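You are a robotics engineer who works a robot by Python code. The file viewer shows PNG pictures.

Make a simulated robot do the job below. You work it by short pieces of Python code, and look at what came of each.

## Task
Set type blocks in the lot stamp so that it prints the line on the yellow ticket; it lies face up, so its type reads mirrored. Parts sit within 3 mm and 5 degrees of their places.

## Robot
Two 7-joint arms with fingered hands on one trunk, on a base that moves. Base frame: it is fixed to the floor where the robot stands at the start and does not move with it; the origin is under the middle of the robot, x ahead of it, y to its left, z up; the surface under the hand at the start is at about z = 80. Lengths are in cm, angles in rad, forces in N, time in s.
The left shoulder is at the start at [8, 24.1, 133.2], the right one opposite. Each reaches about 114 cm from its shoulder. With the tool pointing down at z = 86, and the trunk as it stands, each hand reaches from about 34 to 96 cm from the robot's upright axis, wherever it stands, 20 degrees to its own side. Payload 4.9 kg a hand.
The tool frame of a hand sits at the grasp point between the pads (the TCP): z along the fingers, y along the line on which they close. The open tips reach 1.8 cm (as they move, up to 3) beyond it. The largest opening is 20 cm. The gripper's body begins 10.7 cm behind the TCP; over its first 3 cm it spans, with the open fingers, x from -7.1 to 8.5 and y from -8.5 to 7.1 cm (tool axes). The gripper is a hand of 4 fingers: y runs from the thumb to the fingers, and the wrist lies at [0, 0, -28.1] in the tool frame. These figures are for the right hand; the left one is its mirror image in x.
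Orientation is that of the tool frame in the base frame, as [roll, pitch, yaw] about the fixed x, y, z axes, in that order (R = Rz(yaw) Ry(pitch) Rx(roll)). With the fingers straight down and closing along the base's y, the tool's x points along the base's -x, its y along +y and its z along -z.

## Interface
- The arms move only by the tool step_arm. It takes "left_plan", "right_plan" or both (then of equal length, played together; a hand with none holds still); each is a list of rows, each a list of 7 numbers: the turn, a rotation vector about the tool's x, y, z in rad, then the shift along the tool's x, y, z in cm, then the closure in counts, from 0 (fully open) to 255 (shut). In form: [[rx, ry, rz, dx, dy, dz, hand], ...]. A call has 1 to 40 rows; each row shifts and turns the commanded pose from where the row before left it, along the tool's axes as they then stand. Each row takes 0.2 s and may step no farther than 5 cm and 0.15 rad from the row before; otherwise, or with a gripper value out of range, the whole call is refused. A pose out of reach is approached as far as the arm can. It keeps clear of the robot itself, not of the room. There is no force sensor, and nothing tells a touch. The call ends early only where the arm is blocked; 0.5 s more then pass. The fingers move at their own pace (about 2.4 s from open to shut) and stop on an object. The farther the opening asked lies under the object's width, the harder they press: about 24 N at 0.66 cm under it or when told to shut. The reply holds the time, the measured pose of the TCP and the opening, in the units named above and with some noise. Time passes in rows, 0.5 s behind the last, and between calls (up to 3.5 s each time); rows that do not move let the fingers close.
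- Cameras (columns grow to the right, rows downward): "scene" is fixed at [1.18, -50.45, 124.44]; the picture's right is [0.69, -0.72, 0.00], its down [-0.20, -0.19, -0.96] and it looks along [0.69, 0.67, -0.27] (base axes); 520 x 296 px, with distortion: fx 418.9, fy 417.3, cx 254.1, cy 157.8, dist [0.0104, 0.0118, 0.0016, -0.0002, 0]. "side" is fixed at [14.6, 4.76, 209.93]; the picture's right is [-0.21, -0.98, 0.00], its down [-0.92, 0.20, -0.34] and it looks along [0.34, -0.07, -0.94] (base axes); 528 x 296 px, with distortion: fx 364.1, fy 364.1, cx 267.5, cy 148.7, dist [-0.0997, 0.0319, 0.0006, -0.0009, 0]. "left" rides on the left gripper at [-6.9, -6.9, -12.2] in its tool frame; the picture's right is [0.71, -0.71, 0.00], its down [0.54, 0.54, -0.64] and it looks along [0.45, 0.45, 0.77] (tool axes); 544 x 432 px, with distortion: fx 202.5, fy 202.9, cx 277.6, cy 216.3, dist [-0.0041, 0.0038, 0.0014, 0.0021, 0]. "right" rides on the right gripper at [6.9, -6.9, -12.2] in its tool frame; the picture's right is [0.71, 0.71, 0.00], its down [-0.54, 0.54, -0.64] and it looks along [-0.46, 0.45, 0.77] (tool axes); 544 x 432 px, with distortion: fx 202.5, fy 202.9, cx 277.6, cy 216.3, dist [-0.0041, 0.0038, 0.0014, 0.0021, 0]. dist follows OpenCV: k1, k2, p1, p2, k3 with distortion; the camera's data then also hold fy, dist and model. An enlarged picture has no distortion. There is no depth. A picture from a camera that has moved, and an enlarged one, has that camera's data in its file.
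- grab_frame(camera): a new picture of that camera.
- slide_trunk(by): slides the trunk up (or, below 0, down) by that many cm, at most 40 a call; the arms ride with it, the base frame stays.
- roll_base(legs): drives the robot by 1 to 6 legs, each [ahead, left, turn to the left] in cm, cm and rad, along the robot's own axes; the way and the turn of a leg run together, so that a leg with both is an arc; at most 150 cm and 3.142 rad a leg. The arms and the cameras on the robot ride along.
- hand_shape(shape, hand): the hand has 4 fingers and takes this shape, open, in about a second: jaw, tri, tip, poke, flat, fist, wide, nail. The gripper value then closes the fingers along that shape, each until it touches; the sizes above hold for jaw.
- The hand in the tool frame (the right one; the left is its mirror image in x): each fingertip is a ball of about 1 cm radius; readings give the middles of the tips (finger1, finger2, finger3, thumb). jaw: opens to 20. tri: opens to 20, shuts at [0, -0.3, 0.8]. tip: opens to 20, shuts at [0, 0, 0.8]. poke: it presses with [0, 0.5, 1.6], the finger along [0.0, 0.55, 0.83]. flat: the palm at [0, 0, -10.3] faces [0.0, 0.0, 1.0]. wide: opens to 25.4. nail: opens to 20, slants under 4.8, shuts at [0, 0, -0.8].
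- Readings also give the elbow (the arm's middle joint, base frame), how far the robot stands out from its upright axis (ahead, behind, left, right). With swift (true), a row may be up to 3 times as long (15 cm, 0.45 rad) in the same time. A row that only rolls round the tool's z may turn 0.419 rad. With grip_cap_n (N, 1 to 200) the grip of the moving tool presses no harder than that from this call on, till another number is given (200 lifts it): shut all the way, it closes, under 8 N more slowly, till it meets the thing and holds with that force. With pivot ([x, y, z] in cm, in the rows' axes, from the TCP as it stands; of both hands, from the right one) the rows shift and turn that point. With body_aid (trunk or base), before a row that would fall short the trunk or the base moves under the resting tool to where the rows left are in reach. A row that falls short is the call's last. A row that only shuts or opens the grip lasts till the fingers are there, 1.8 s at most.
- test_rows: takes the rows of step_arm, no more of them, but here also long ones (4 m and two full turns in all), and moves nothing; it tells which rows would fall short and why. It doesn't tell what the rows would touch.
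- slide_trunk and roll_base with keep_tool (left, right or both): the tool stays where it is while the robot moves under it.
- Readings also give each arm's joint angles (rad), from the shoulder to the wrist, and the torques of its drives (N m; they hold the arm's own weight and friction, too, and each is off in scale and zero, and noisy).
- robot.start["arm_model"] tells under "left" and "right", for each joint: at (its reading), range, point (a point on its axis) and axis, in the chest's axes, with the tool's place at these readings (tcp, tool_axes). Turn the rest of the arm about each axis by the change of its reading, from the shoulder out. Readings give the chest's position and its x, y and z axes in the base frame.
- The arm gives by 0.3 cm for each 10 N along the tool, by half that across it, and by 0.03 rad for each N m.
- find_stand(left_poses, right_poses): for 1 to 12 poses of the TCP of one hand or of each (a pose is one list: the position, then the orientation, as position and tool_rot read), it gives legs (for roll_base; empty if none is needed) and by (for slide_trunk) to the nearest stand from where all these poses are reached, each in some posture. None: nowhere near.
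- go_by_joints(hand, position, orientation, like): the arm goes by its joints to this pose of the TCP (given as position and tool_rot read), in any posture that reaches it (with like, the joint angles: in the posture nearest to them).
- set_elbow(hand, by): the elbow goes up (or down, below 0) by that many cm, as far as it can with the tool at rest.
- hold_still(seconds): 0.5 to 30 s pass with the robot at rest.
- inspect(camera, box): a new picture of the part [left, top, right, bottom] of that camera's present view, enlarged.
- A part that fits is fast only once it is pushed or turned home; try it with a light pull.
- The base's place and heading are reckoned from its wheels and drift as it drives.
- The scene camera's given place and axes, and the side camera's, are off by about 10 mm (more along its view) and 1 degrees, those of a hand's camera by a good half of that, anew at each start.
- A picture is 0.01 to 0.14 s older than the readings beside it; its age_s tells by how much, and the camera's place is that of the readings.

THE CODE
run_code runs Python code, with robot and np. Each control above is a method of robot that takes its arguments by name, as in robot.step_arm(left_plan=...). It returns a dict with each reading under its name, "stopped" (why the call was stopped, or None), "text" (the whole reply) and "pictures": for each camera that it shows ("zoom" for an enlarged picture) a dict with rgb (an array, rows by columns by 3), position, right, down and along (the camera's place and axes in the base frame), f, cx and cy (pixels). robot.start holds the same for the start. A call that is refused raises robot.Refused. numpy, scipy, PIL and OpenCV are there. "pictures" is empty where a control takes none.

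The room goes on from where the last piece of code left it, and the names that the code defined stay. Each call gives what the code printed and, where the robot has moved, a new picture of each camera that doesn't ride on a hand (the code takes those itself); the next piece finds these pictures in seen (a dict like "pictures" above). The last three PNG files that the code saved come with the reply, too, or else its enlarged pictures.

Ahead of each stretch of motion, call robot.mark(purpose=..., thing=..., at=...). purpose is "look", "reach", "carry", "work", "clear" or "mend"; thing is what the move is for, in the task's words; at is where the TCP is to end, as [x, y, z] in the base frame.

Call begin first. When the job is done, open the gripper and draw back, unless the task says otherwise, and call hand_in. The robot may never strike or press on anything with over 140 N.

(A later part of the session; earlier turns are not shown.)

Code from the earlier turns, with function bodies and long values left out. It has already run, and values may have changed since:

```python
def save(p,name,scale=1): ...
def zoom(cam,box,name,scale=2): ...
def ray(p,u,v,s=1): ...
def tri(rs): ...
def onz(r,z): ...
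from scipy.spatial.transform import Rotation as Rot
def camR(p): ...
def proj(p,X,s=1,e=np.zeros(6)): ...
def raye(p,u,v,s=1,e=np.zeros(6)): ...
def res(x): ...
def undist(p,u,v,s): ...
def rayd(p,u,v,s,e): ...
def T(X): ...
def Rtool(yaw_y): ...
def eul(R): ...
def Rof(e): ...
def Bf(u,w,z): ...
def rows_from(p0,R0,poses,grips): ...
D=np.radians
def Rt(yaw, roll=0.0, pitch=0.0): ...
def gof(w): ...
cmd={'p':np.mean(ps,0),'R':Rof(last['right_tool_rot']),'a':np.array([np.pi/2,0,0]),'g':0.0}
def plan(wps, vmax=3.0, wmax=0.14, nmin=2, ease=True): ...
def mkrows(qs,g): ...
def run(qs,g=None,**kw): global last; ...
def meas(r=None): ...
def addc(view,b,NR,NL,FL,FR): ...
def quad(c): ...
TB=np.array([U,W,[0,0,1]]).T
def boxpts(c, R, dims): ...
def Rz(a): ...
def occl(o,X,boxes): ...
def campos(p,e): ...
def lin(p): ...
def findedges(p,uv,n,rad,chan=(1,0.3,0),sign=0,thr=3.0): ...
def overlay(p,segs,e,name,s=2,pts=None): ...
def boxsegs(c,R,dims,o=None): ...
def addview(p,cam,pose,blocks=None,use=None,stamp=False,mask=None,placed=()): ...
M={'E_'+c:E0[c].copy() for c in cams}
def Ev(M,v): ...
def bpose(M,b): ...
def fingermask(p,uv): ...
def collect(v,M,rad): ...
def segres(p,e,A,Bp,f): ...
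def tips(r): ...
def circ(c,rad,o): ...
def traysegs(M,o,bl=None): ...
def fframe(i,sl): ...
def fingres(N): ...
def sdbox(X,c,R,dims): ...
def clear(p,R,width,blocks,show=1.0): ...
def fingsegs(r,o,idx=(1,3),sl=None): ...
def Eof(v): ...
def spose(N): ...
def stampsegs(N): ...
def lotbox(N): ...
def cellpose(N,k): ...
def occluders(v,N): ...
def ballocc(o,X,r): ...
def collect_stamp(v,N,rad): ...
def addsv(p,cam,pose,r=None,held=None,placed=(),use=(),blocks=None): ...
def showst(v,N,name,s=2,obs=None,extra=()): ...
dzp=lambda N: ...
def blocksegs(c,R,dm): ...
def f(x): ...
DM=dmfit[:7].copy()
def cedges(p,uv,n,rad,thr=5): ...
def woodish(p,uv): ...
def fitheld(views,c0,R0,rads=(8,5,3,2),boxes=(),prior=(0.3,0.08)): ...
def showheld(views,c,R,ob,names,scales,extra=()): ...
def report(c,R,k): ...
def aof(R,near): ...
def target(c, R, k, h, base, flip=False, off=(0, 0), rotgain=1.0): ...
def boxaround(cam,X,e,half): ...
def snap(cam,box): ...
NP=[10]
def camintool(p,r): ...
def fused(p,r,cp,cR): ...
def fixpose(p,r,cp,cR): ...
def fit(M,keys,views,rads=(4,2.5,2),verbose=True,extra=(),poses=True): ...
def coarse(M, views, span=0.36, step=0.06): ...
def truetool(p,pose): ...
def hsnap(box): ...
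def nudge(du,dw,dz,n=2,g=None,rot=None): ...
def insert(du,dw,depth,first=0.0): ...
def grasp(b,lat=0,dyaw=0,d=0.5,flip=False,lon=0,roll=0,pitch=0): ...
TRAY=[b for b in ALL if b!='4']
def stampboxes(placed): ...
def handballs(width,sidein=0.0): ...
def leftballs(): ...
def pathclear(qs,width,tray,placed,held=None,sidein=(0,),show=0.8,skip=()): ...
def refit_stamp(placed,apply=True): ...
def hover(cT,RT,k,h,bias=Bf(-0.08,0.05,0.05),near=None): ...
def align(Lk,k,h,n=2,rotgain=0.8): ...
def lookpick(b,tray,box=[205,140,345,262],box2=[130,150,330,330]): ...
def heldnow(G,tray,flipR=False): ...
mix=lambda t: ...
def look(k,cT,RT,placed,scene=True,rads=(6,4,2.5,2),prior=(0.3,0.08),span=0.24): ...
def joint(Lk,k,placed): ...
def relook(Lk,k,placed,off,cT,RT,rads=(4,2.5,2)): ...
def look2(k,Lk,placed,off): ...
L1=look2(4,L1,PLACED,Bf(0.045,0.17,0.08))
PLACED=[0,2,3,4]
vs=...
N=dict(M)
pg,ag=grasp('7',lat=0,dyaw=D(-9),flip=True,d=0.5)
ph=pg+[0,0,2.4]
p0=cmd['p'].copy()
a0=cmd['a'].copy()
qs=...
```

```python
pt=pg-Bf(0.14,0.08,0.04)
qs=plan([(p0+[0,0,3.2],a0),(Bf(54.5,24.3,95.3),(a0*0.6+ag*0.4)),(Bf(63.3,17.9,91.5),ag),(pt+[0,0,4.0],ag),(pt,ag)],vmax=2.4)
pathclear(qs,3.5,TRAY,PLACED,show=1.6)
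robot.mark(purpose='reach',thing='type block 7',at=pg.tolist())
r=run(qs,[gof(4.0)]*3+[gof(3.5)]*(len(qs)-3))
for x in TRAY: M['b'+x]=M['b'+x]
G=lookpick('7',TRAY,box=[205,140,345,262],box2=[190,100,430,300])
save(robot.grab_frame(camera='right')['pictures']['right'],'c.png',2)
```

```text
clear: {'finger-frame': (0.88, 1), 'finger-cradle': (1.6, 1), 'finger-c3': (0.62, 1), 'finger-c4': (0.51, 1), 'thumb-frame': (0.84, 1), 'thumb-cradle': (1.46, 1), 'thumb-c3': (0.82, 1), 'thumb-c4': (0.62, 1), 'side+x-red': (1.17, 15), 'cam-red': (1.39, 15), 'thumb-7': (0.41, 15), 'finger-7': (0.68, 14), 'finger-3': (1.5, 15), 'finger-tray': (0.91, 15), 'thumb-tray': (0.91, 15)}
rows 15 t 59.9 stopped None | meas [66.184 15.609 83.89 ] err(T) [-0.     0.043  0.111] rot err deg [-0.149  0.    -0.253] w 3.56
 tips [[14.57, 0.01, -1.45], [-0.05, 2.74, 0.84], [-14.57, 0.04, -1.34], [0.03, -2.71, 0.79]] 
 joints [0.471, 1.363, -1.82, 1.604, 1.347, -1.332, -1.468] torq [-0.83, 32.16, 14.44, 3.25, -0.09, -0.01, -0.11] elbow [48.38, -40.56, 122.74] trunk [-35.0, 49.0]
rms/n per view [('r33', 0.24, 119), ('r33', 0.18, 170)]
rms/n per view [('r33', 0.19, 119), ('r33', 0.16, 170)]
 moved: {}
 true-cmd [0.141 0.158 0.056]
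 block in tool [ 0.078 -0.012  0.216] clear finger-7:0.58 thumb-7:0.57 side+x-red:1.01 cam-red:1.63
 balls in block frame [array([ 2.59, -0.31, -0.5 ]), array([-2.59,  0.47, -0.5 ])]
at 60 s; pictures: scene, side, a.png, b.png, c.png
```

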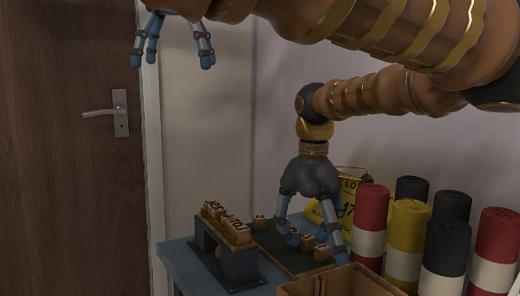

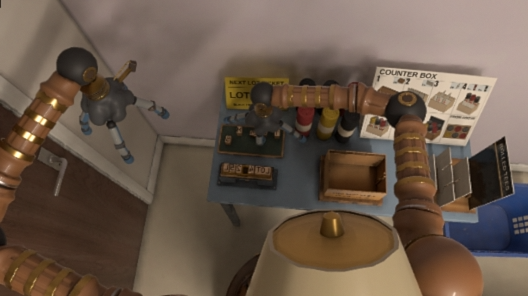

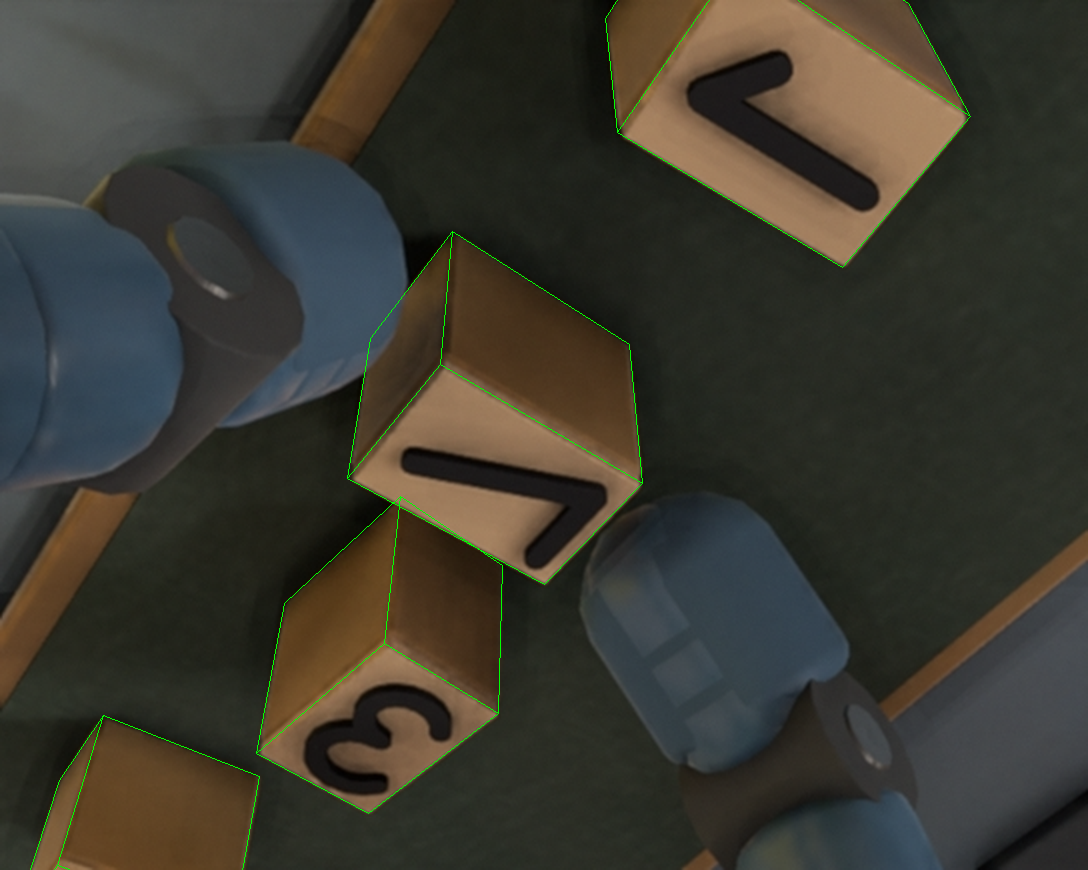

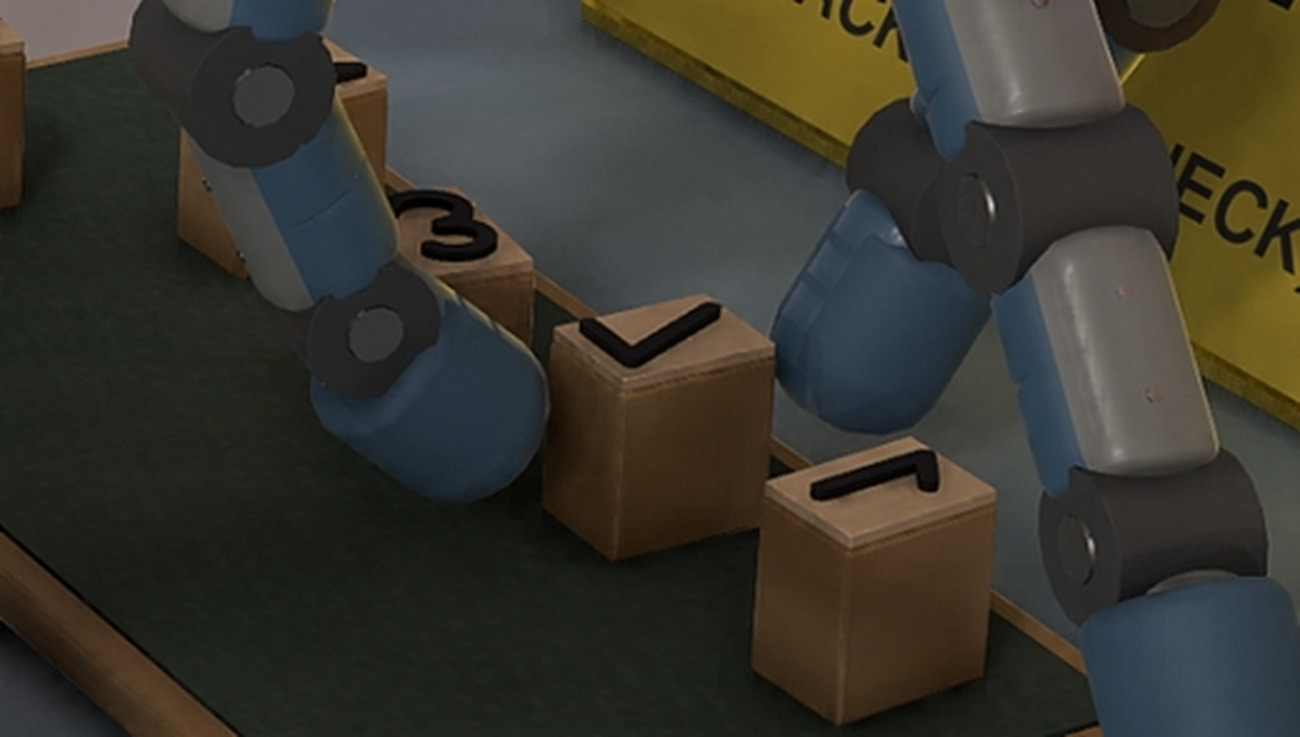

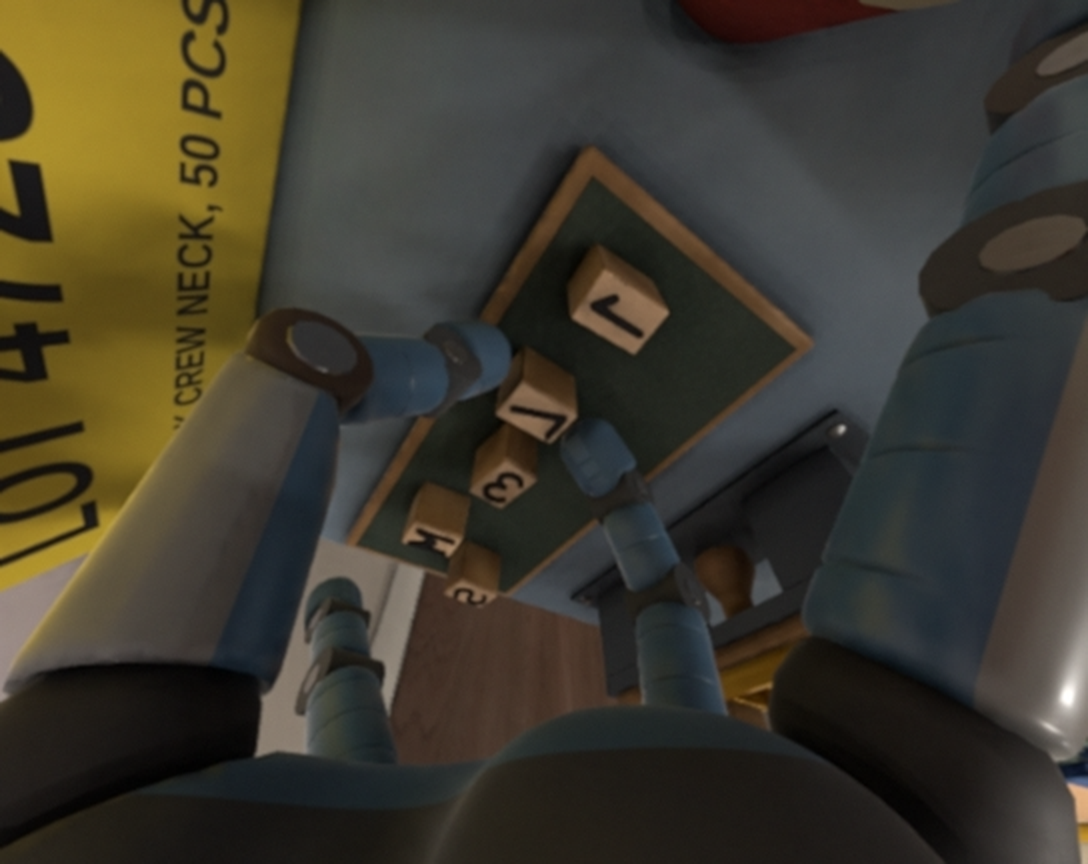

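```python
r=run([np.r_[cmd['p'],cmd['a']]]*2,gof(2.15))
TRAY.remove('7')
def heldnow(G,tray,box=[290,100,480,300],off=None,yaws=(0,)):
    NP[0]+=1; pose=f'r{NP[0]}'; h=hsnap([228,150,320,240]); hb=hsnap(box)
    vs=[dict(p=hb,cam='right',pose=pose,blocks=list(tray),use=None,stamp=False,mask=None,placed=[])]
    M['P_'+pose]=np.zeros(6); pp,Rr=truetool(h,pose)
    if off is not None: M['P_'+pose][:3]=(cmd['p']+off-pp)@camR(h)
    fit(M,[],vs,rads=(6,3)); pp,Rr=truetool(h,pose); e=M['E_right']+M['P_'+pose]
    c0=pp+Rr@np.array([G['cT'][0],0.08,G['cT'][2]-0.08]); hv=[(h,e),(snap('scene',boxaround('scene',c0-[0,0,1.5],M['E_scene'],(31,18))),M['E_scene'])]
    c,R,ob=fitheld(hv,c0,Rz(yaws[0])@Rr@G['RT'],rads=(14,10,6,3,2),prior=(0.3,0.15)); showheld(hv,c,R,ob,['a.png','b.png'],[2,2.5])
    print(' in tool',(c-pp)@Rr,'block rot',np.degrees(Rot.from_matrix(TB.T@R).as_rotvec()),T(c)); return (c-pp)@Rr,Rr.T@R
cT7,RT7=heldnow(G,TRAY,box=[190,100,430,300],off=Bf(0.14,0.15,0.0),yaws=(D(-4),))
refit_stamp(PLACED)
RT7f=RT7@Rz(np.pi)
ph,ah=hover(cT7,RT7f,1,2.2,bias=Bf(-0.1,0.07,0.03),near=np.array([D(-20),0,0])); print(T(ph),np.degrees(ah))
p0=cmd['p'].copy();a0=cmd['a'].copy()
mix=lambda t:a0+(ah-a0)*t
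qs=plan([(p0+[0,0,3.6],a0),(Bf(64.6,17.0,92.3),mix(0.02)),(Bf(60,19.3,95.3),mix(0.13)),(Bf(54,20.8,95.8),mix(0.5)),(Bf(49.8,20.9,95.0),mix(0.9)),(ph,ah)],vmax=2.6,wmax=0.145)
for q in qs: print(T(q[:3]),np.degrees(q[3:]).round(1))
pathclear(qs,2.4,TRAY,PLACED,held=(cT7,RT7),sidein=(0.3,1),show=1.6); print(robot.test_rows(right_plan=mkrows(qs,cmd['g'])[0])['text'])
```

```text
rows 2 t 61.2 stopped None | meas [66.197 15.603 83.85 ] err(T) [0.012 0.036 0.071] rot err deg [-0.149  0.    -0.253] w 2.38
 tips [[13.09, 0.04, -0.23], [-0.06, 2.14, 0.67], [-13.06, -0.04, -0.23], [0.01, -2.03, 0.78]] 
 joints [0.471, 1.363, -1.82, 1.604, 1.346, -1.332, -1.468] torq [-0.32, 33.39, 15.11, 4.04, 0.01, -0.11, -0.02] elbow [48.38, -40.56, 122.74] trunk [-35.0, 49.0]
rms/n per view [('r34', 0.18, 130)]
 edges [(0, 2, 16, 0.26), (0, 3, 16, 0.06), (0, 5, 16, -0.27), (0, 8, 3, 0.21), (0, 10, 16, -0.01), (1, 0, 13, -0.08), (1, 3, 13, -0.75), (1, 5, 16, 0.53), (1, 6, 13, -0.37), (1, 9, 14, 0.73)]
 sd [0.003 0.004 0.003 0.002 0.003 0.003]
 in tool [0.092 0.069 0.031] block rot [ 0.583  0.437 -5.852] [66.257 15.679 83.708]
rms/n per view [('c', 0.26, 26), ('s', 0.75, 78)]
 stamp moved [ 0.004 -0.007  0.003  0.001] [0.007 0.01  0.002 0.003]
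[49.027 20.684 93.834] [-22.318   0.494   0.487]
[66.184 15.567 84.588] [151.9   0.    0. ]
[66.184 15.567 86.551] [151.9   0.    0. ]
[65.965 15.785 89.057] [151.5   0.    0. ]
[65.14  16.552 91.328] [149.7   0.    0. ]
[63.77  17.527 93.207] [145.8   0.    0. ]
[61.856 18.51  94.527] [138.5   0.    0. ]
[60.171 19.241 95.268] [130.3   0.1   0.1]
[59.045 19.607 95.415] [122.2   0.1   0.1]
[58.077 19.907 95.526] [114.1   0.1   0.1]
[57.235 20.155 95.616] [106.    0.1   0.1]
[56.493 20.356 95.686] [97.9  0.2  0.2]
[55.826 20.515 95.738] [89.7  0.2  0.2]
[55.212 20.638 95.773] [81.6  0.2  0.2]
[54.626 20.73  95.793] [73.5  0.2  0.2]
[54.043 20.796 95.8  ] [65.4  0.2  0.2]
[53.463 20.852 95.791] [57.3  0.3  0.3]
[52.907 20.91  95.759] [49.1  0.3  0.3]
[52.375 20.964 95.706] [41.   0.3  0.3]
[51.866 21.007 95.631] [32.9  0.3  0.3]
[51.381 21.035 95.535] [24.8  0.4  0.4]
[50.919 21.04  95.417] [16.7  0.4  0.4]
[50.479 21.016 95.278] [8.5 0.4 0.4]
[50.061 20.959 95.117] [0.4 0.4 0.4]
[49.667 20.865 94.904] [-7.7  0.5  0.4]
[49.303 20.765 94.364] [-15.8   0.5   0.5]
[49.095 20.705 93.963] [-20.7   0.5   0.5]
[49.027 20.684 93.834] [-22.3   0.5   0.5]
clear: {'finger-3': (1.4, 1), 'finger-tray': (1.18, 1), 'thumb-tray': (1.18, 1), 'side+x-red': (1.17, 2), 'cam-red': (1.39, 2), 'block-tray': (0.38, 1), 'block-table': (1.2, 1), 'side-x-M': (0.02, 1), 'block-c0': (0.5, 27), 'block-c2': (0.6, 27)}
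every row is in reach
right fingertips at the last pose, as now bent (base frame): [[57.9, 17.4, 94.2], [54.8, 4.4, 93.1], [48.0, -6.8, 93.9], [51.1, 6.1, 93.1]]
at 61 s; pictures: scene, side, a.png, b.png, c.png
```

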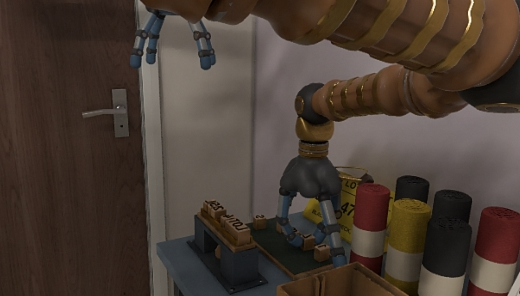

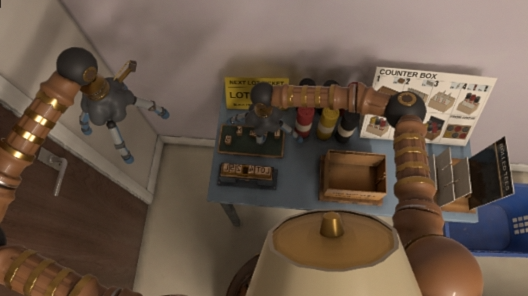

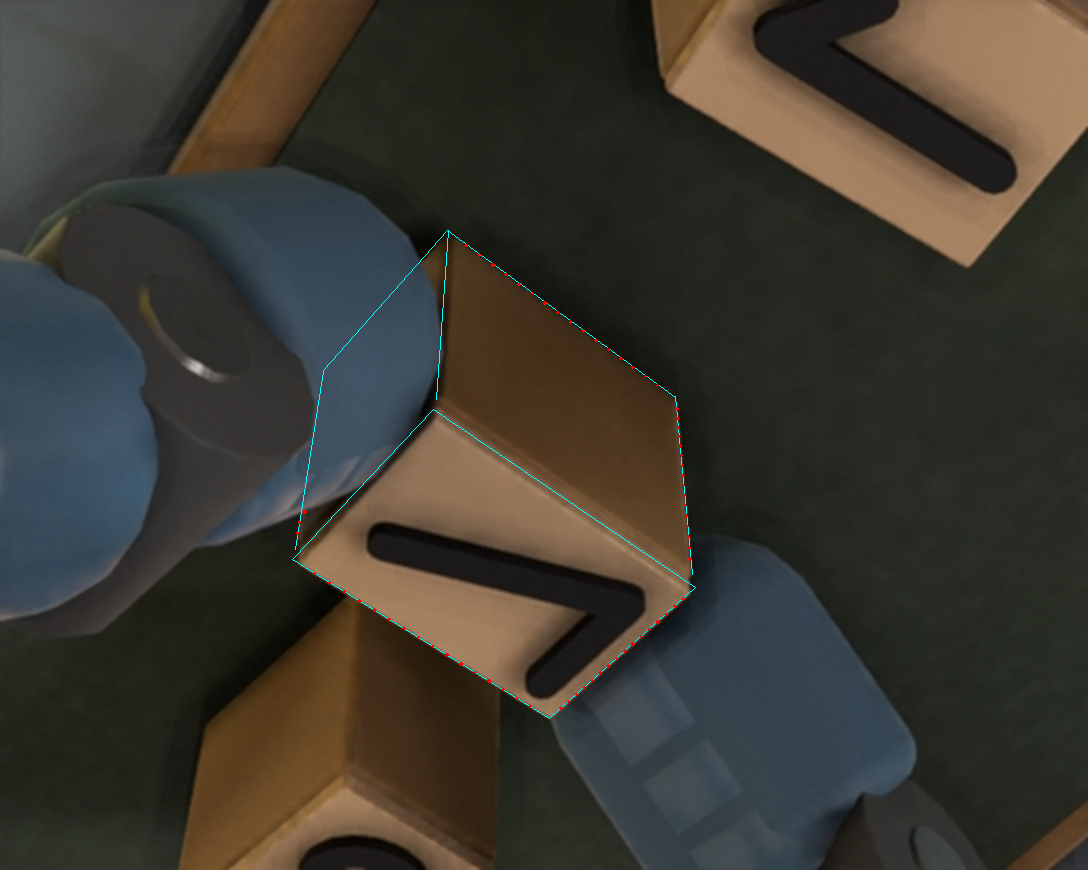

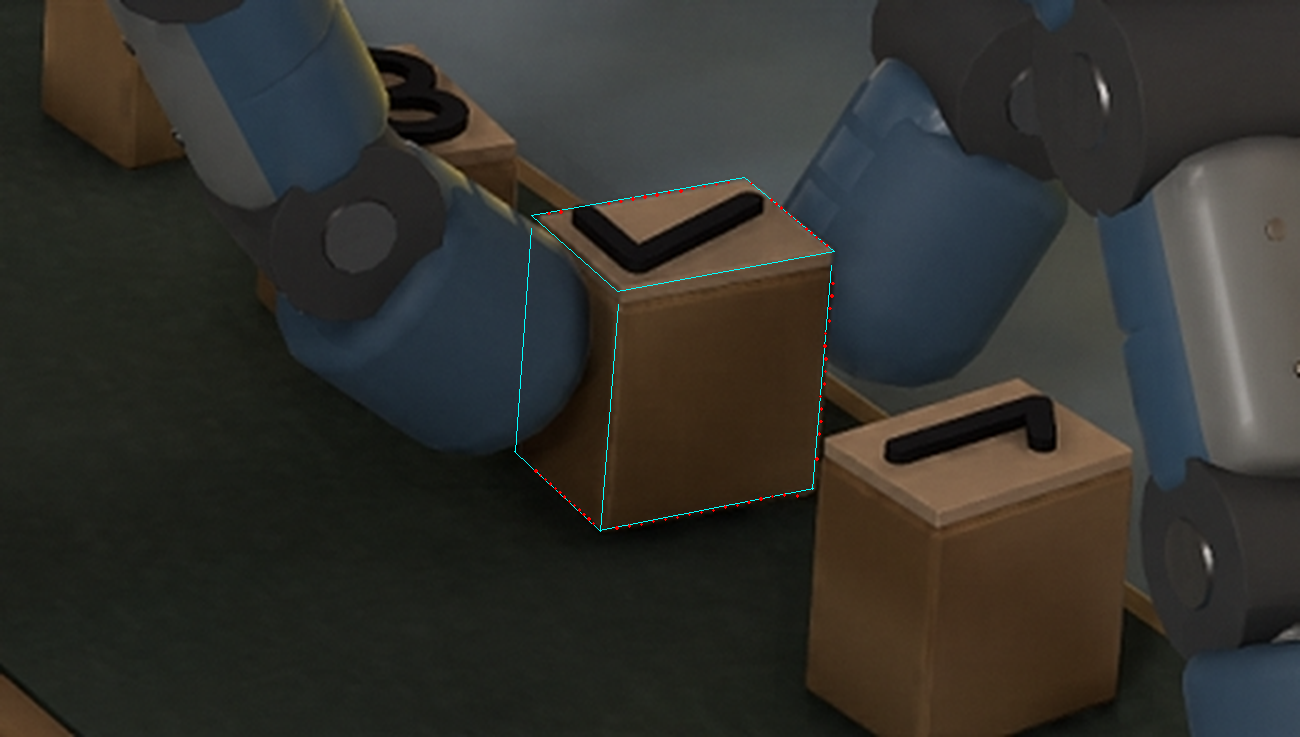

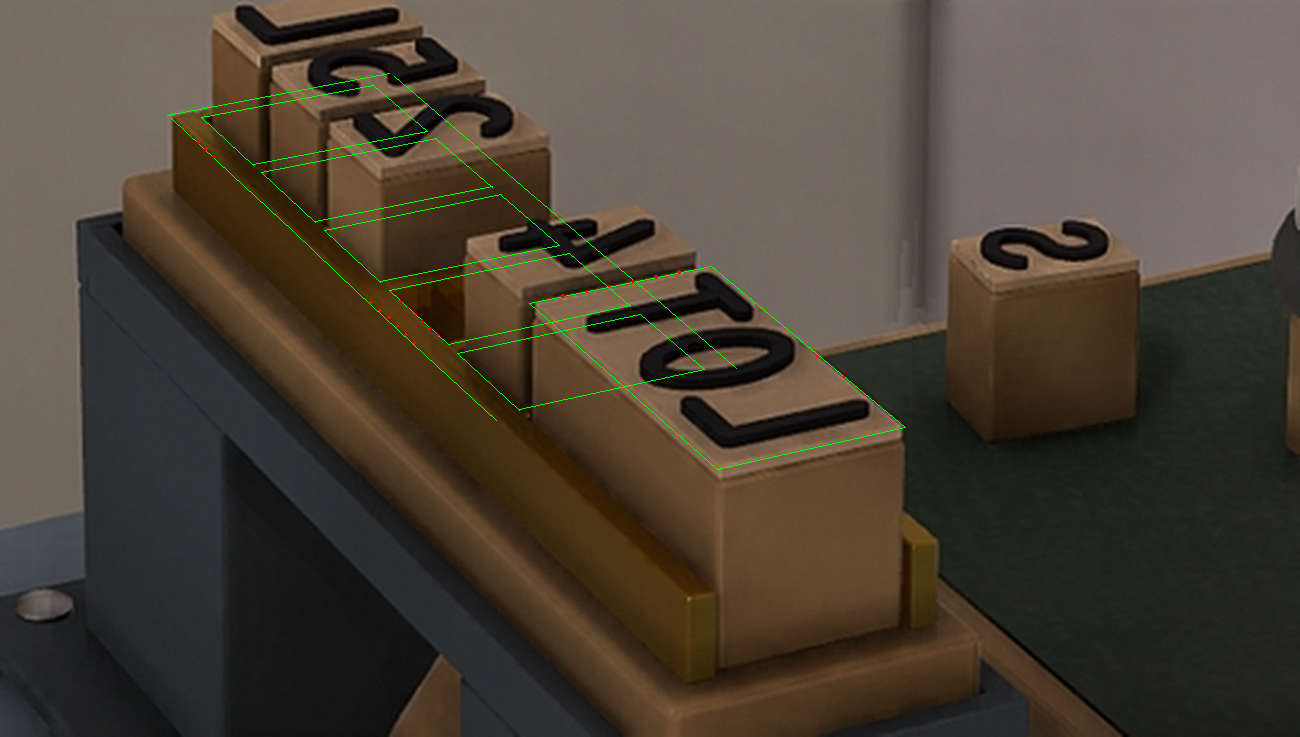

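```python
M['S']=M['S']-np.array([0.004,-0.007,0.003,0.001])
PB={}
v=L1['vs'][1]; eL=M['E_right']+M['P_'+v['pose']]; sc=snap('scene',[190,195,276,250])
for k in (0,2,3):
    cc,Rs=cellpose(M,k); bx=[b for b,kk in zip(occluders(dict(placed=PLACED),M)[1:],PLACED) if kk!=k]+[lotbox(M),(spose(M)[0]+Rs@np.array([0,2,0]),Rs,(3.5,17,1.2))]
    c,R,ob=fitheld([(v['p'],eL),(sc,M['E_scene'])],cc+[0,0,1.63],Rs,rads=(4,2.5,2),boxes=bx,prior=(0.05,0.01)); report(c,R,k); PB[k]=(c,R)
_ss=stampsegs; _cs=collect_stamp
def stampsegs(N):
    S=_ss(N)
    for k,(c,R) in PB.items():
        SG=blocksegs(c,R,DM)
        for i,n in enumerate([R[:,0],-R[:,1],-R[:,0],R[:,1]]): S[f'B{k}{i}']=(SG[i][0],SG[i][1],n)
    return S
def collect_stamp(v,N,rad):
    p=v['p'];e=Ev(N,v);o=campos(p,e);out=[];bx=occluders(v,N)
    for k,(A,Bq,n3) in stampsegs(N).items():
        cs_=(o-A)@n3/np.linalg.norm(o-A); sil=cs_<0
        if k[0] in 'LB' and cs_>-0.03: continue
        if k[0]=='L': continue
        if k[0] in 'ilr' and int(k[-1]) in v['placed']: continue
        t=np.linspace(0.18,0.82,8 if k[0]=='B' else 6); X=A+t[:,None]*(Bq-A)
        if ((X-o)@np.array(p['along'])).min()<1: continue
        q=proj(p,np.array([A,Bq,(A+Bq)/2+0.1*n3]),1,e); tg=q[1]-q[0]; n=np.array([tg[1],-tg[0]])/np.linalg.norm(tg)
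        if (q[2]-q[0])@n<0: n=-n
        if np.linalg.norm(tg)<8: continue
        uv=proj(p,X,1,e); f,ok=findedges(p,uv,np.tile(n,(len(t),1)),rad,chan=(0.6,0.6,-0.5) if k[0]!='B' else (1,0.3,0),sign=-1,thr=4)
        b2=bx if k[0]!='B' else [b for i,b in enumerate(bx) if i!=1+v['placed'].index(int(k[1]))]
        ok&=~occl(o,X,b2)&~ballocc(o,X,v.get('r'))&~occl(o,X+0.12*n3,b2)
        if ok.sum()>=3: out.append(('s',k,0,0,f[ok],1.0 if sil else 0.5))
    return out
ph,ah=hover(cT7,RT7f,1,2.2,bias=Bf(-0.1,0.07,0.03),near=np.array([D(-20),0,0]))
qs=plan([(p0+[0,0,3.6],a0),(Bf(64.6,17.0,92.3),mix(0.02)),(Bf(60,19.3,95.3),mix(0.13)),(Bf(54,20.7,95.8),mix(0.5)),(Bf(49.8,20.7,95.1),mix(0.9)),(ph,ah)],vmax=2.6,wmax=0.145)
robot.mark(purpose='carry',thing='type block 7',at=(ph-[0,0,2.95]).tolist())
r=run(qs)
L7=look2(1,dict(cT=cT7,RT=RT7f),PLACED,Bf(-0.1,0.07,0.03))
```

```text
edges [(0, 1, 16, -0.11), (0, 2, 16, -0.02), (0, 9, 9, -0.3), (0, 11, 7, -0.31), (1, 0, 10, 0.01), (1, 3, 7, 1.05), (1, 11, 9, -0.58)]
 sd [0.007 0.003 0.006 0.004 0.007 0.003]
 bottom vs cell (u,w,z) [ 0.024  0.023 -1.139] top [0.036 0.033 1.602] tilt about u,w, yaw deg [-0.218  0.247 -0.104]
 edges [(0, 2, 16, -0.05), (0, 3, 16, -0.18), (0, 8, 9, 0.28), (1, 0, 9, 0.04), (1, 3, 6, 0.2), (1, 9, 6, -0.24), (1, 11, 9, -0.13)]
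 sd [0.007 0.004 0.005 0.005 0.007 0.004]
 bottom vs cell (u,w,z) [-0.046  0.049 -1.137] top [-0.038 -0.009  1.603] tilt about u,w, yaw deg [1.216 0.157 0.106]
 edges [(0, 2, 16, 0.13), (0, 3, 16, -0.16), (0, 8, 8, 0.43), (0, 10, 9, 0.09), (1, 0, 8, -0.09), (1, 3, 6, 0.08), (1, 11, 9, 0.05)]
 sd [0.006 0.005 0.005 0.005 0.006 0.003]
 bottom vs cell (u,w,z) [ 0.023  0.047 -1.145] top [0.024 0.005 1.596] tilt about u,w, yaw deg [ 0.875  0.024 -0.336]
rows 27 t 67.1 stopped None | meas [49.02 20.67 93.91] err(T) [-0.009 -0.021  0.077] rot err deg [ 0.177 -0.151 -0.04 ] w 2.35
 tips [[11.45, -0.05, 0.67], [0.0, 2.09, 0.74], [-11.48, -0.06, 0.5], [0.01, -2.03, 0.78]] 
 joints [0.391, 1.251, -1.593, 1.977, 1.271, -1.665, 1.969] torq [-0.51, 27.81, 15.28, 4.81, -0.06, 0.11, -0.04] elbow [48.69, -36.48, 119.34] trunk [-35.0, 49.0]
rms/n per view [('r35', 0.38, 31), ('r35', 0.28, 60)]
 true-cmd [-0.079  0.054  0.024] sdP [0.019 0.018 0.013] ['on1', 'in1', 'B20', 'B21', 'B30', 'B31', 'on1', 'in1', 'on2', 'on3', 'on4', 'end', 'B20', 'B21', 'B30', 'B31']
 predicted: bottom vs cell (u,w,z) [ 0.015 -0.017  2.193] top [ 0.021 -0.016  4.935] tilt about u,w, yaw deg [-0.029  0.137 -0.021]
 edges [(0, 0, 16, 0.12), (0, 1, 16, 0.11), (0, 6, 3, -0.04), (0, 7, 16, 0.06), (0, 8, 16, -0.05), (1, 0, 7, -0.21), (1, 3, 9, 0.16), (1, 5, 16, 0.08), (1, 6, 16, 0.17), (1, 9, 14, -0.24), (1, 11, 3, 0.71)]
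 sd [0.003 0.003 0.002 0.002 0.002 0.002]
 bottom vs cell (u,w,z) [ 0.02  -0.01   2.113] top [ 0.052 -0.042  4.855] tilt about u,w, yaw deg [0.68  0.67  0.088]
 edges [(0, 0, 16, 0.09), (0, 1, 16, 0.1), (0, 6, 3, -0.07), (0, 7, 16, 0.05), (0, 8, 16, -0.05), (1, 0, 7, -0.2), (1, 3, 9, 0.16), (1, 5, 16, 0.06), (1, 6, 16, 0.16), (1, 9, 14, -0.24), (1, 11, 3, 0.73)]
 sd [0.003 0.003 0.002 0.002 0.002 0.002]
 joint: bottom vs cell (u,w,z) [ 0.018 -0.011  2.114] top [ 0.039 -0.04   4.855] tilt about u,w, yaw deg [0.611 0.432 0.049]
  true-cmd [-0.083  0.047  0.013] in tool [0.076 0.093 0.1  ]
at 67 s; pictures: scene, side, a.png, b.png, c.png
```

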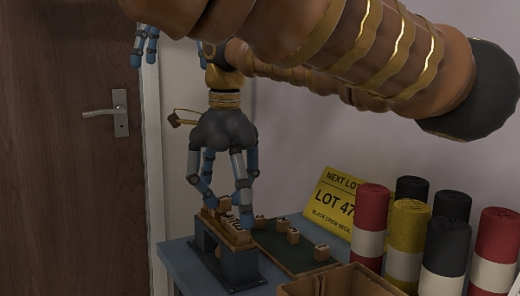

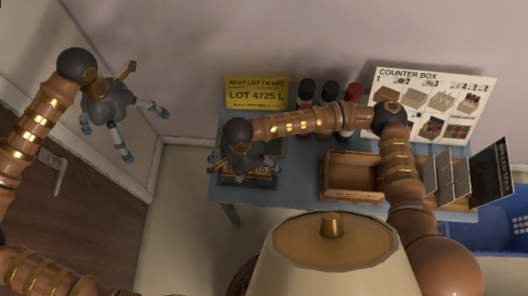

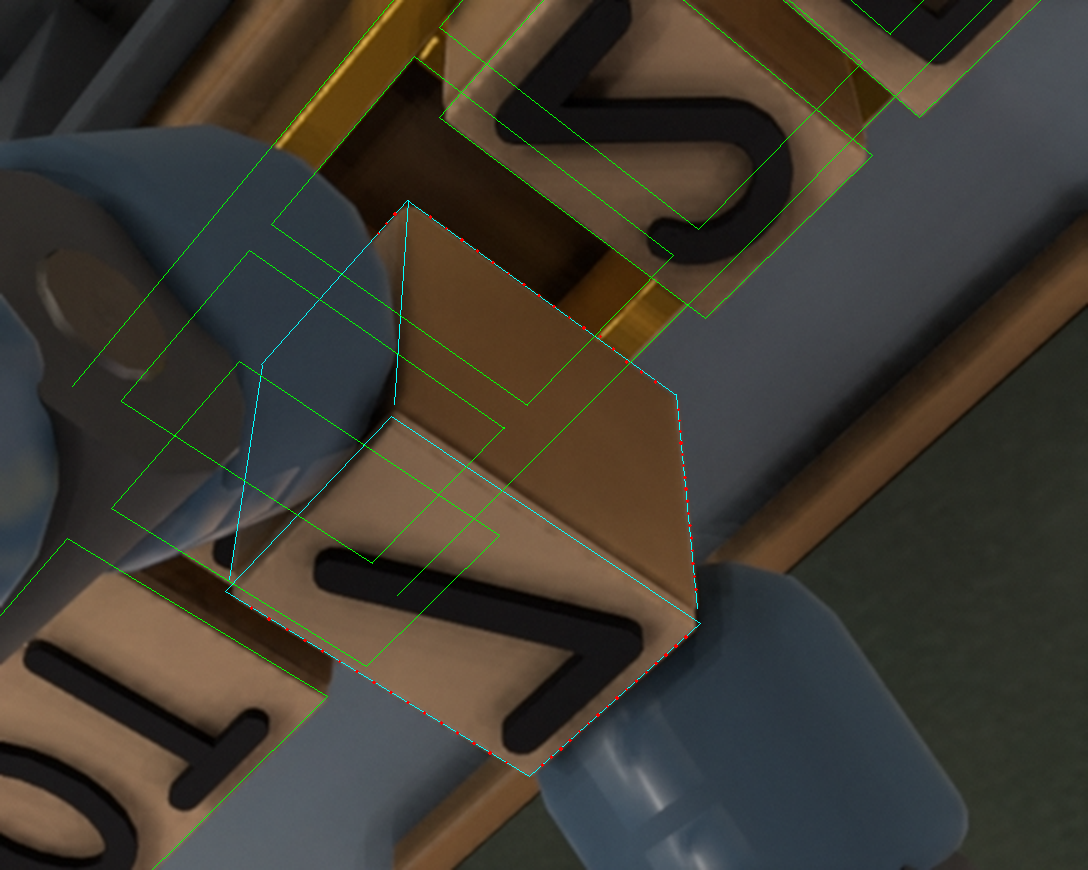

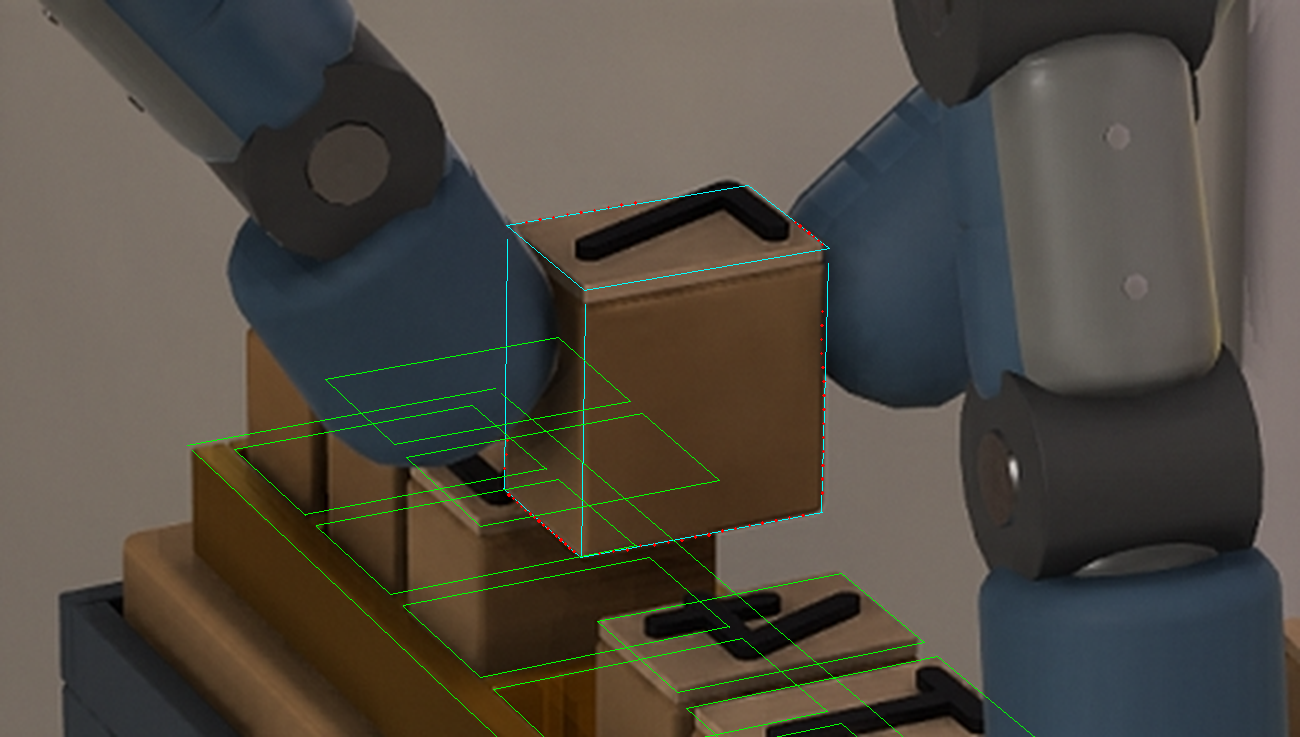

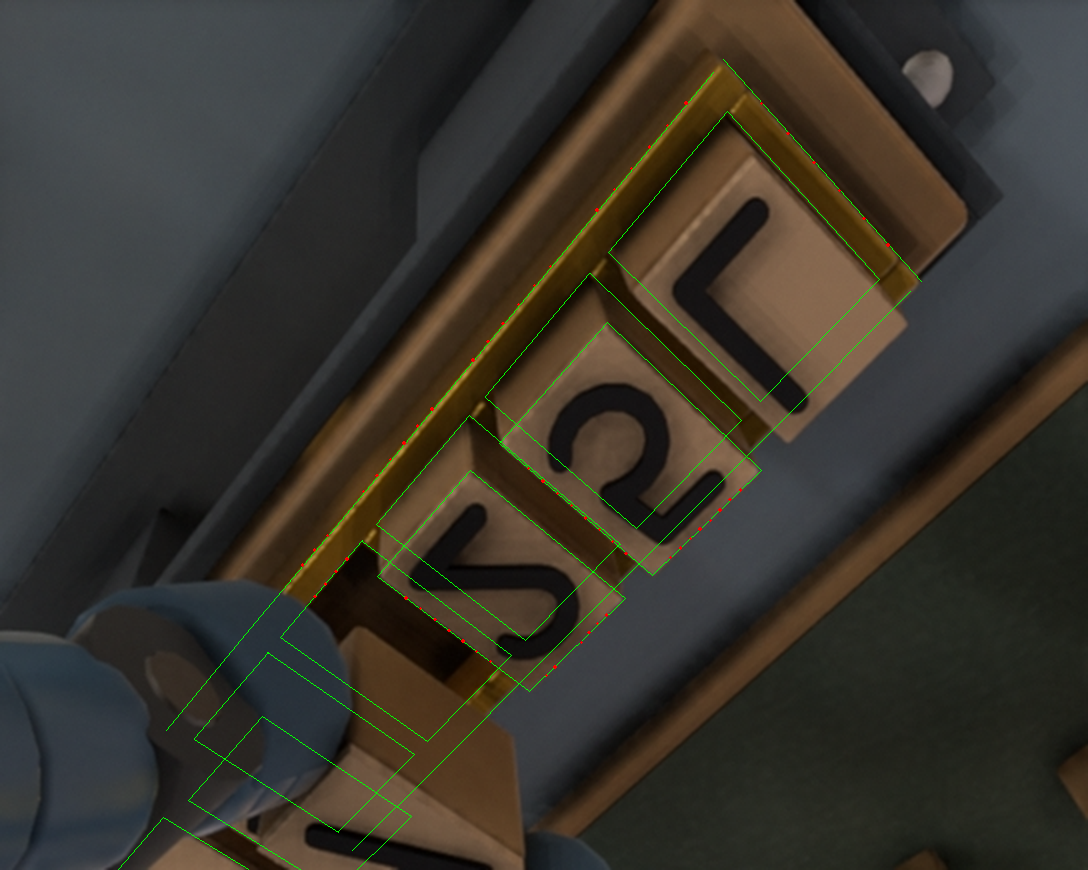

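```python
align(L7,1,0.08,n=4)
L7=look2(1,L7,PLACED,Bf(-0.09,0.06,0.08))
```

```text
rows 4 t 68.4 stopped None | meas [49.028 20.746 91.79 ] err(T) [ 0.034  0.019 -0.009] rot err deg [ 0.162  0.078 -0.022] w 2.35
 tips [[11.45, -0.05, 0.67], [0.0, 2.09, 0.74], [-11.48, -0.06, 0.5], [0.01, -2.03, 0.78]] 
 joints [0.389, 1.229, -1.623, 1.963, 1.232, -1.651, 1.963] torq [-1.52, 27.02, 14.32, 5.78, -0.08, 0.23, -0.12] elbow [48.49, -36.16, 117.99] trunk [-35.0, 49.0]
rms/n per view [('r36', 0.43, 45), ('r36', 0.29, 61)]
 true-cmd [-0.128  0.014 -0.06 ] sdP [0.016 0.015 0.007] ['on2', 'B00', 'B01', 'B20', 'B21', 'B30', 'B31', 'on2', 'on3', 'on4', 'end', 'B01', 'B20', 'B21', 'B30', 'B31']
 predicted: bottom vs cell (u,w,z) [-0.048 -0.025  0.008] top [-0.04  -0.039  2.749] tilt about u,w, yaw deg [0.292 0.153 0.152]
 edges [(0, 0, 16, 0.13), (0, 1, 16, 0.0), (0, 6, 3, -1.1), (0, 8, 10, 0.06), (0, 10, 3, -1.83), (1, 0, 7, -0.43), (1, 3, 8, 0.05), (1, 6, 16, 0.05), (1, 9, 6, -0.89), (1, 11, 3, 0.27)]
 sd [0.004 0.005 0.004 0.004 0.003 0.003]
 bottom vs cell (u,w,z) [-0.054 -0.036  0.021] top [-0.024 -0.027  2.762] tilt about u,w, yaw deg [-0.195  0.638 -0.018]
 edges [(0, 0, 16, 0.13), (0, 1, 16, -0.0), (0, 6, 3, -1.27), (0, 8, 10, 0.1), (0, 10, 3, 0.11), (1, 0, 6, -0.48), (1, 3, 8, 0.02), (1, 6, 16, 0.03), (1, 9, 6, -0.8), (1, 11, 3, 0.27)]
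 sd [0.004 0.005 0.004 0.004 0.003 0.003]
 joint: bottom vs cell (u,w,z) [-0.055 -0.043  0.025] top [-0.031 -0.023  2.766] tilt about u,w, yaw deg [-0.412  0.484 -0.083]
  true-cmd [-0.133  0.014 -0.056] in tool [0.093 0.106 0.087]
at 68 s; pictures: scene, side, a.png, b.png, c.png
```

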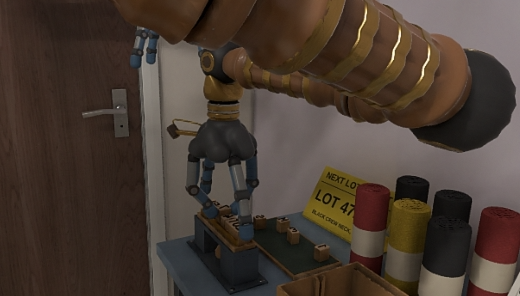

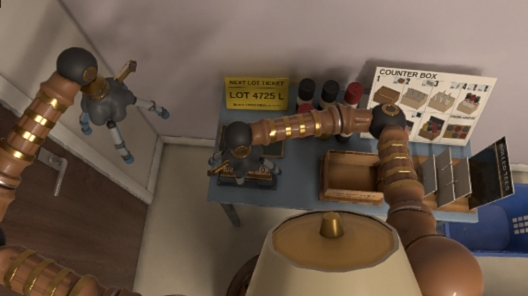

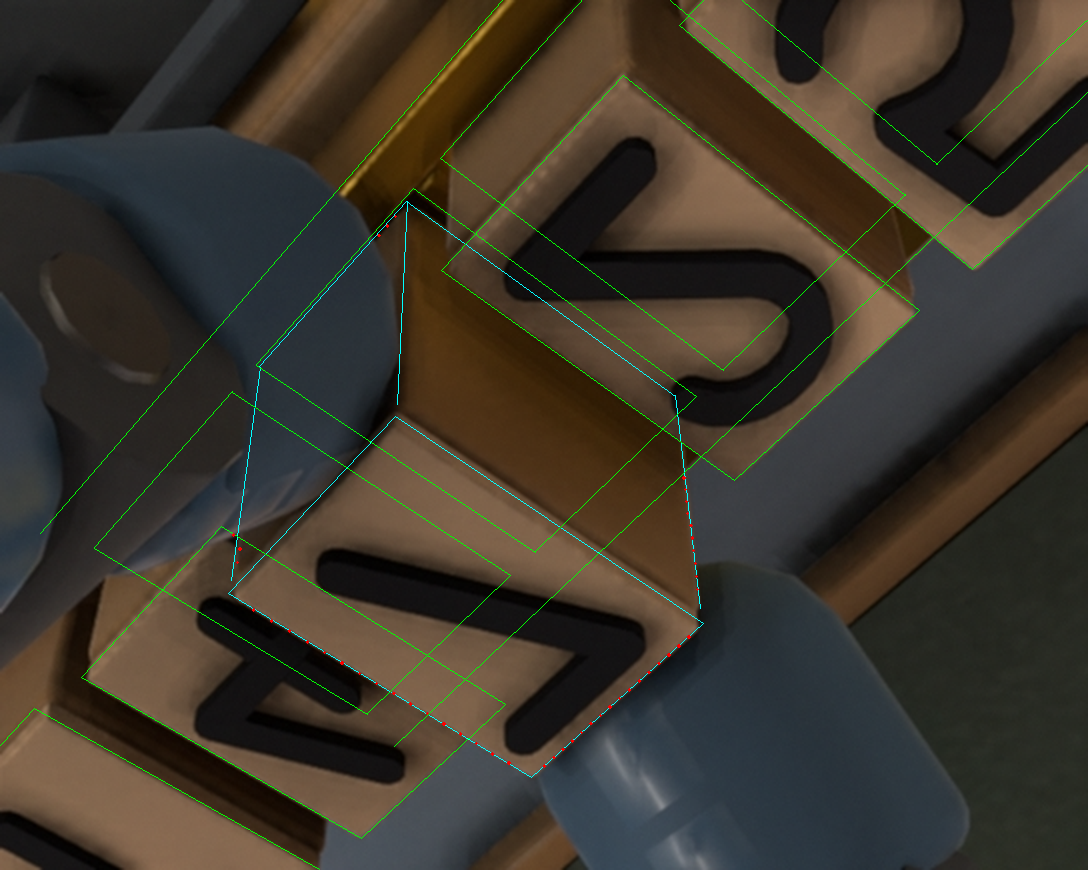

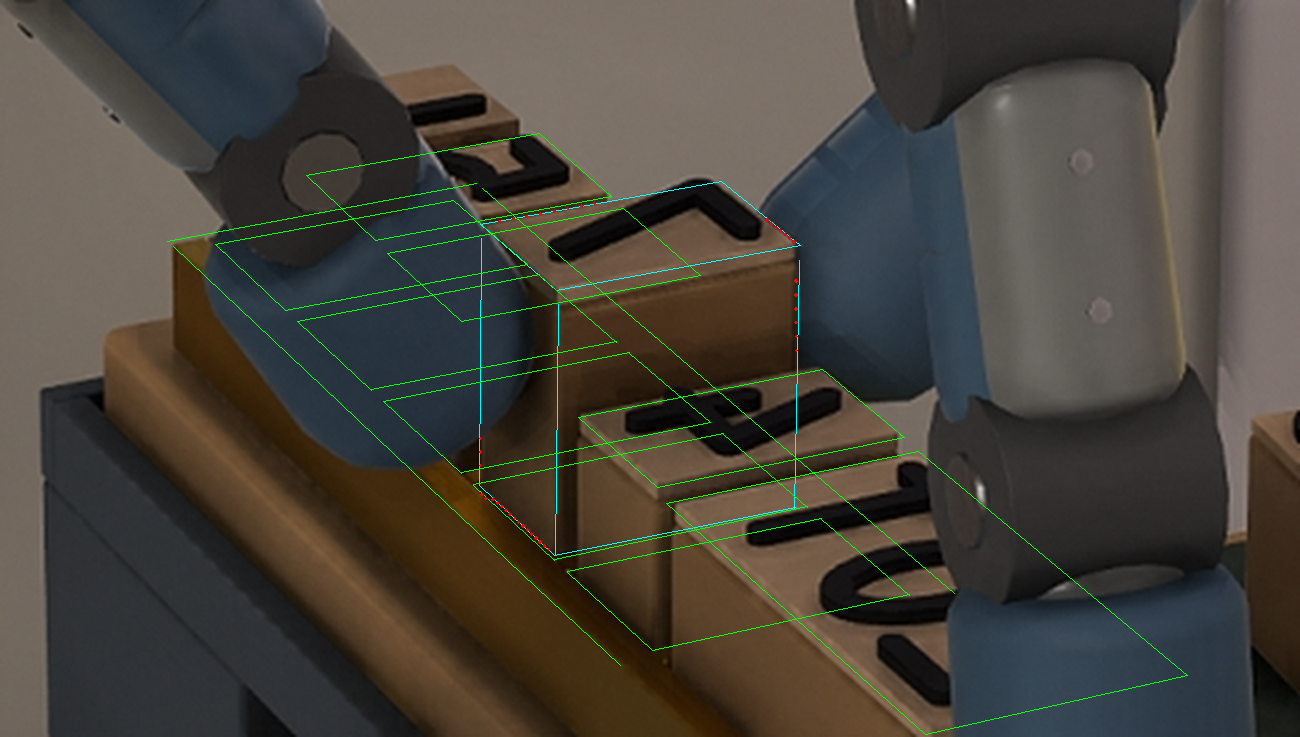

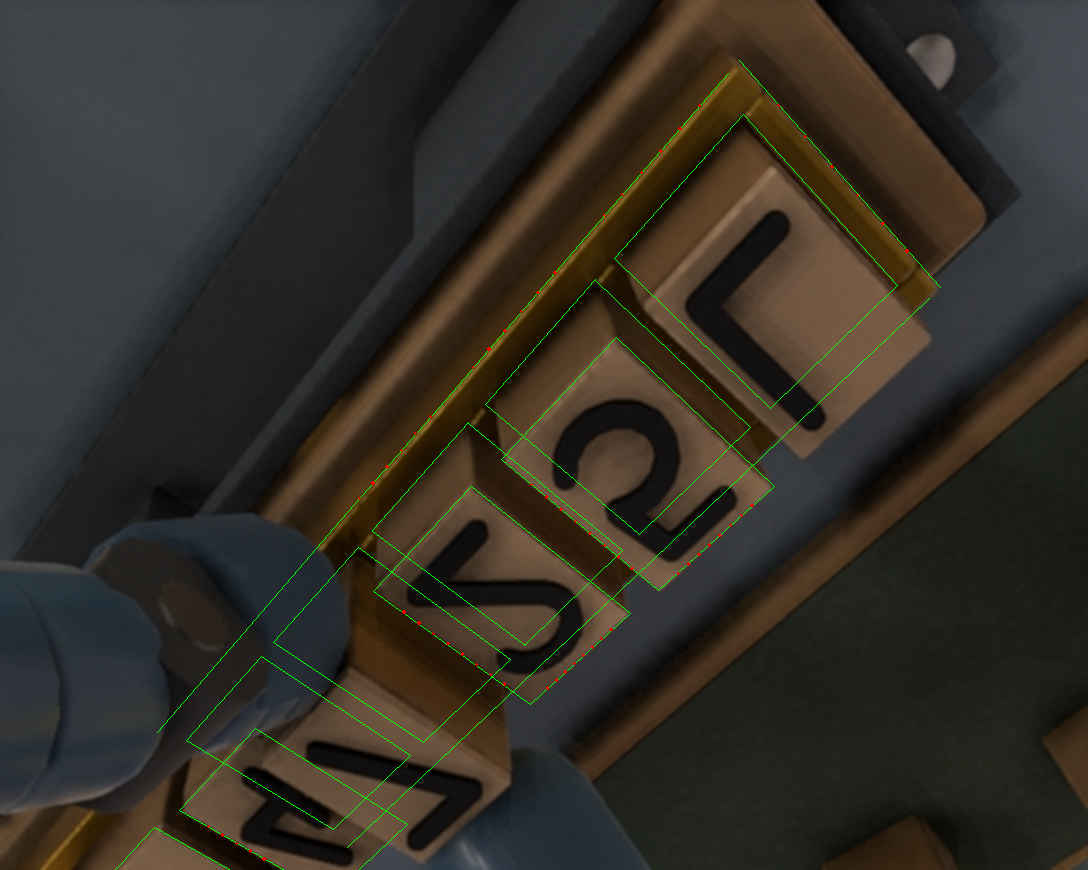

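```python
cc,Rs=spose(M); q0=np.r_[cmd['p'],cmd['a']]
r=run([q0+np.r_[Rs@np.array([0.05,0.028,-z]),0,0,0] for z in (-0.02,0.08,0.3,0.62,0.88)])
L7=look2(1,L7,PLACED,Bf(-0.11,0.04,0.04))
```

```text
rows 5 t 69.6 stopped None | meas [49.06  20.777 90.95 ] err(T) [0.016 0.023 0.031] rot err deg [ 0.162 -0.037 -0.022] w 2.36
 tips [[11.45, -0.05, 0.67], [0.0, 2.09, 0.74], [-11.48, -0.06, 0.5], [0.01, -2.03, 0.78]] 
 joints [0.386, 1.232, -1.639, 1.955, 1.23, -1.634, 1.96] torq [1.04, 27.29, 14.33, 4.86, -0.3, 0.34, 0.01] elbow [48.49, -35.92, 117.97] trunk [-35.0, 49.0]
rms/n per view [('r37', 0.44, 44), ('r37', 0.27, 63)]
 true-cmd [-0.102  0.116  0.061] sdP [0.015 0.014 0.007] ['on2', 'B00', 'B01', 'B20', 'B21', 'B30', 'B31', 'on2', 'on3', 'on4', 'end', 'B00', 'B01', 'B20', 'B21', 'B30', 'B31']
 predicted: bottom vs cell (u,w,z) [ 0.023  0.081 -0.739] top [0.049 0.107 2.002] tilt about u,w, yaw deg [-0.527  0.543 -0.074]
 edges [(0, 0, 16, -0.06), (0, 1, 16, -0.0), (0, 8, 3, 0.04), (0, 10, 3, -0.17), (1, 0, 6, -0.07), (1, 3, 9, -0.04)]
 sd [0.005 0.006 0.004 0.006 0.006 0.004]
 bottom vs cell (u,w,z) [ 0.013  0.049 -0.724] top [0.038 0.091 2.017] tilt about u,w, yaw deg [-0.874  0.533  0.037]
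 edges [(0, 0, 16, -0.01), (0, 1, 16, 0.01), (0, 8, 3, 0.05), (0, 10, 3, -0.07), (1, 0, 6, -0.09), (1, 3, 9, -0.04)]
 sd [0.007 0.008 0.005 0.009 0.011 0.006]
 joint: bottom vs cell (u,w,z) [-0.002  0.029 -0.721] top [0.042 0.099 2.019] tilt about u,w, yaw deg [-1.453  0.916 -0.236]
  true-cmd [-0.103  0.117  0.063] in tool [0.083 0.101 0.073]
at 70 s; pictures: scene, side, a.png, b.png, c.png
```

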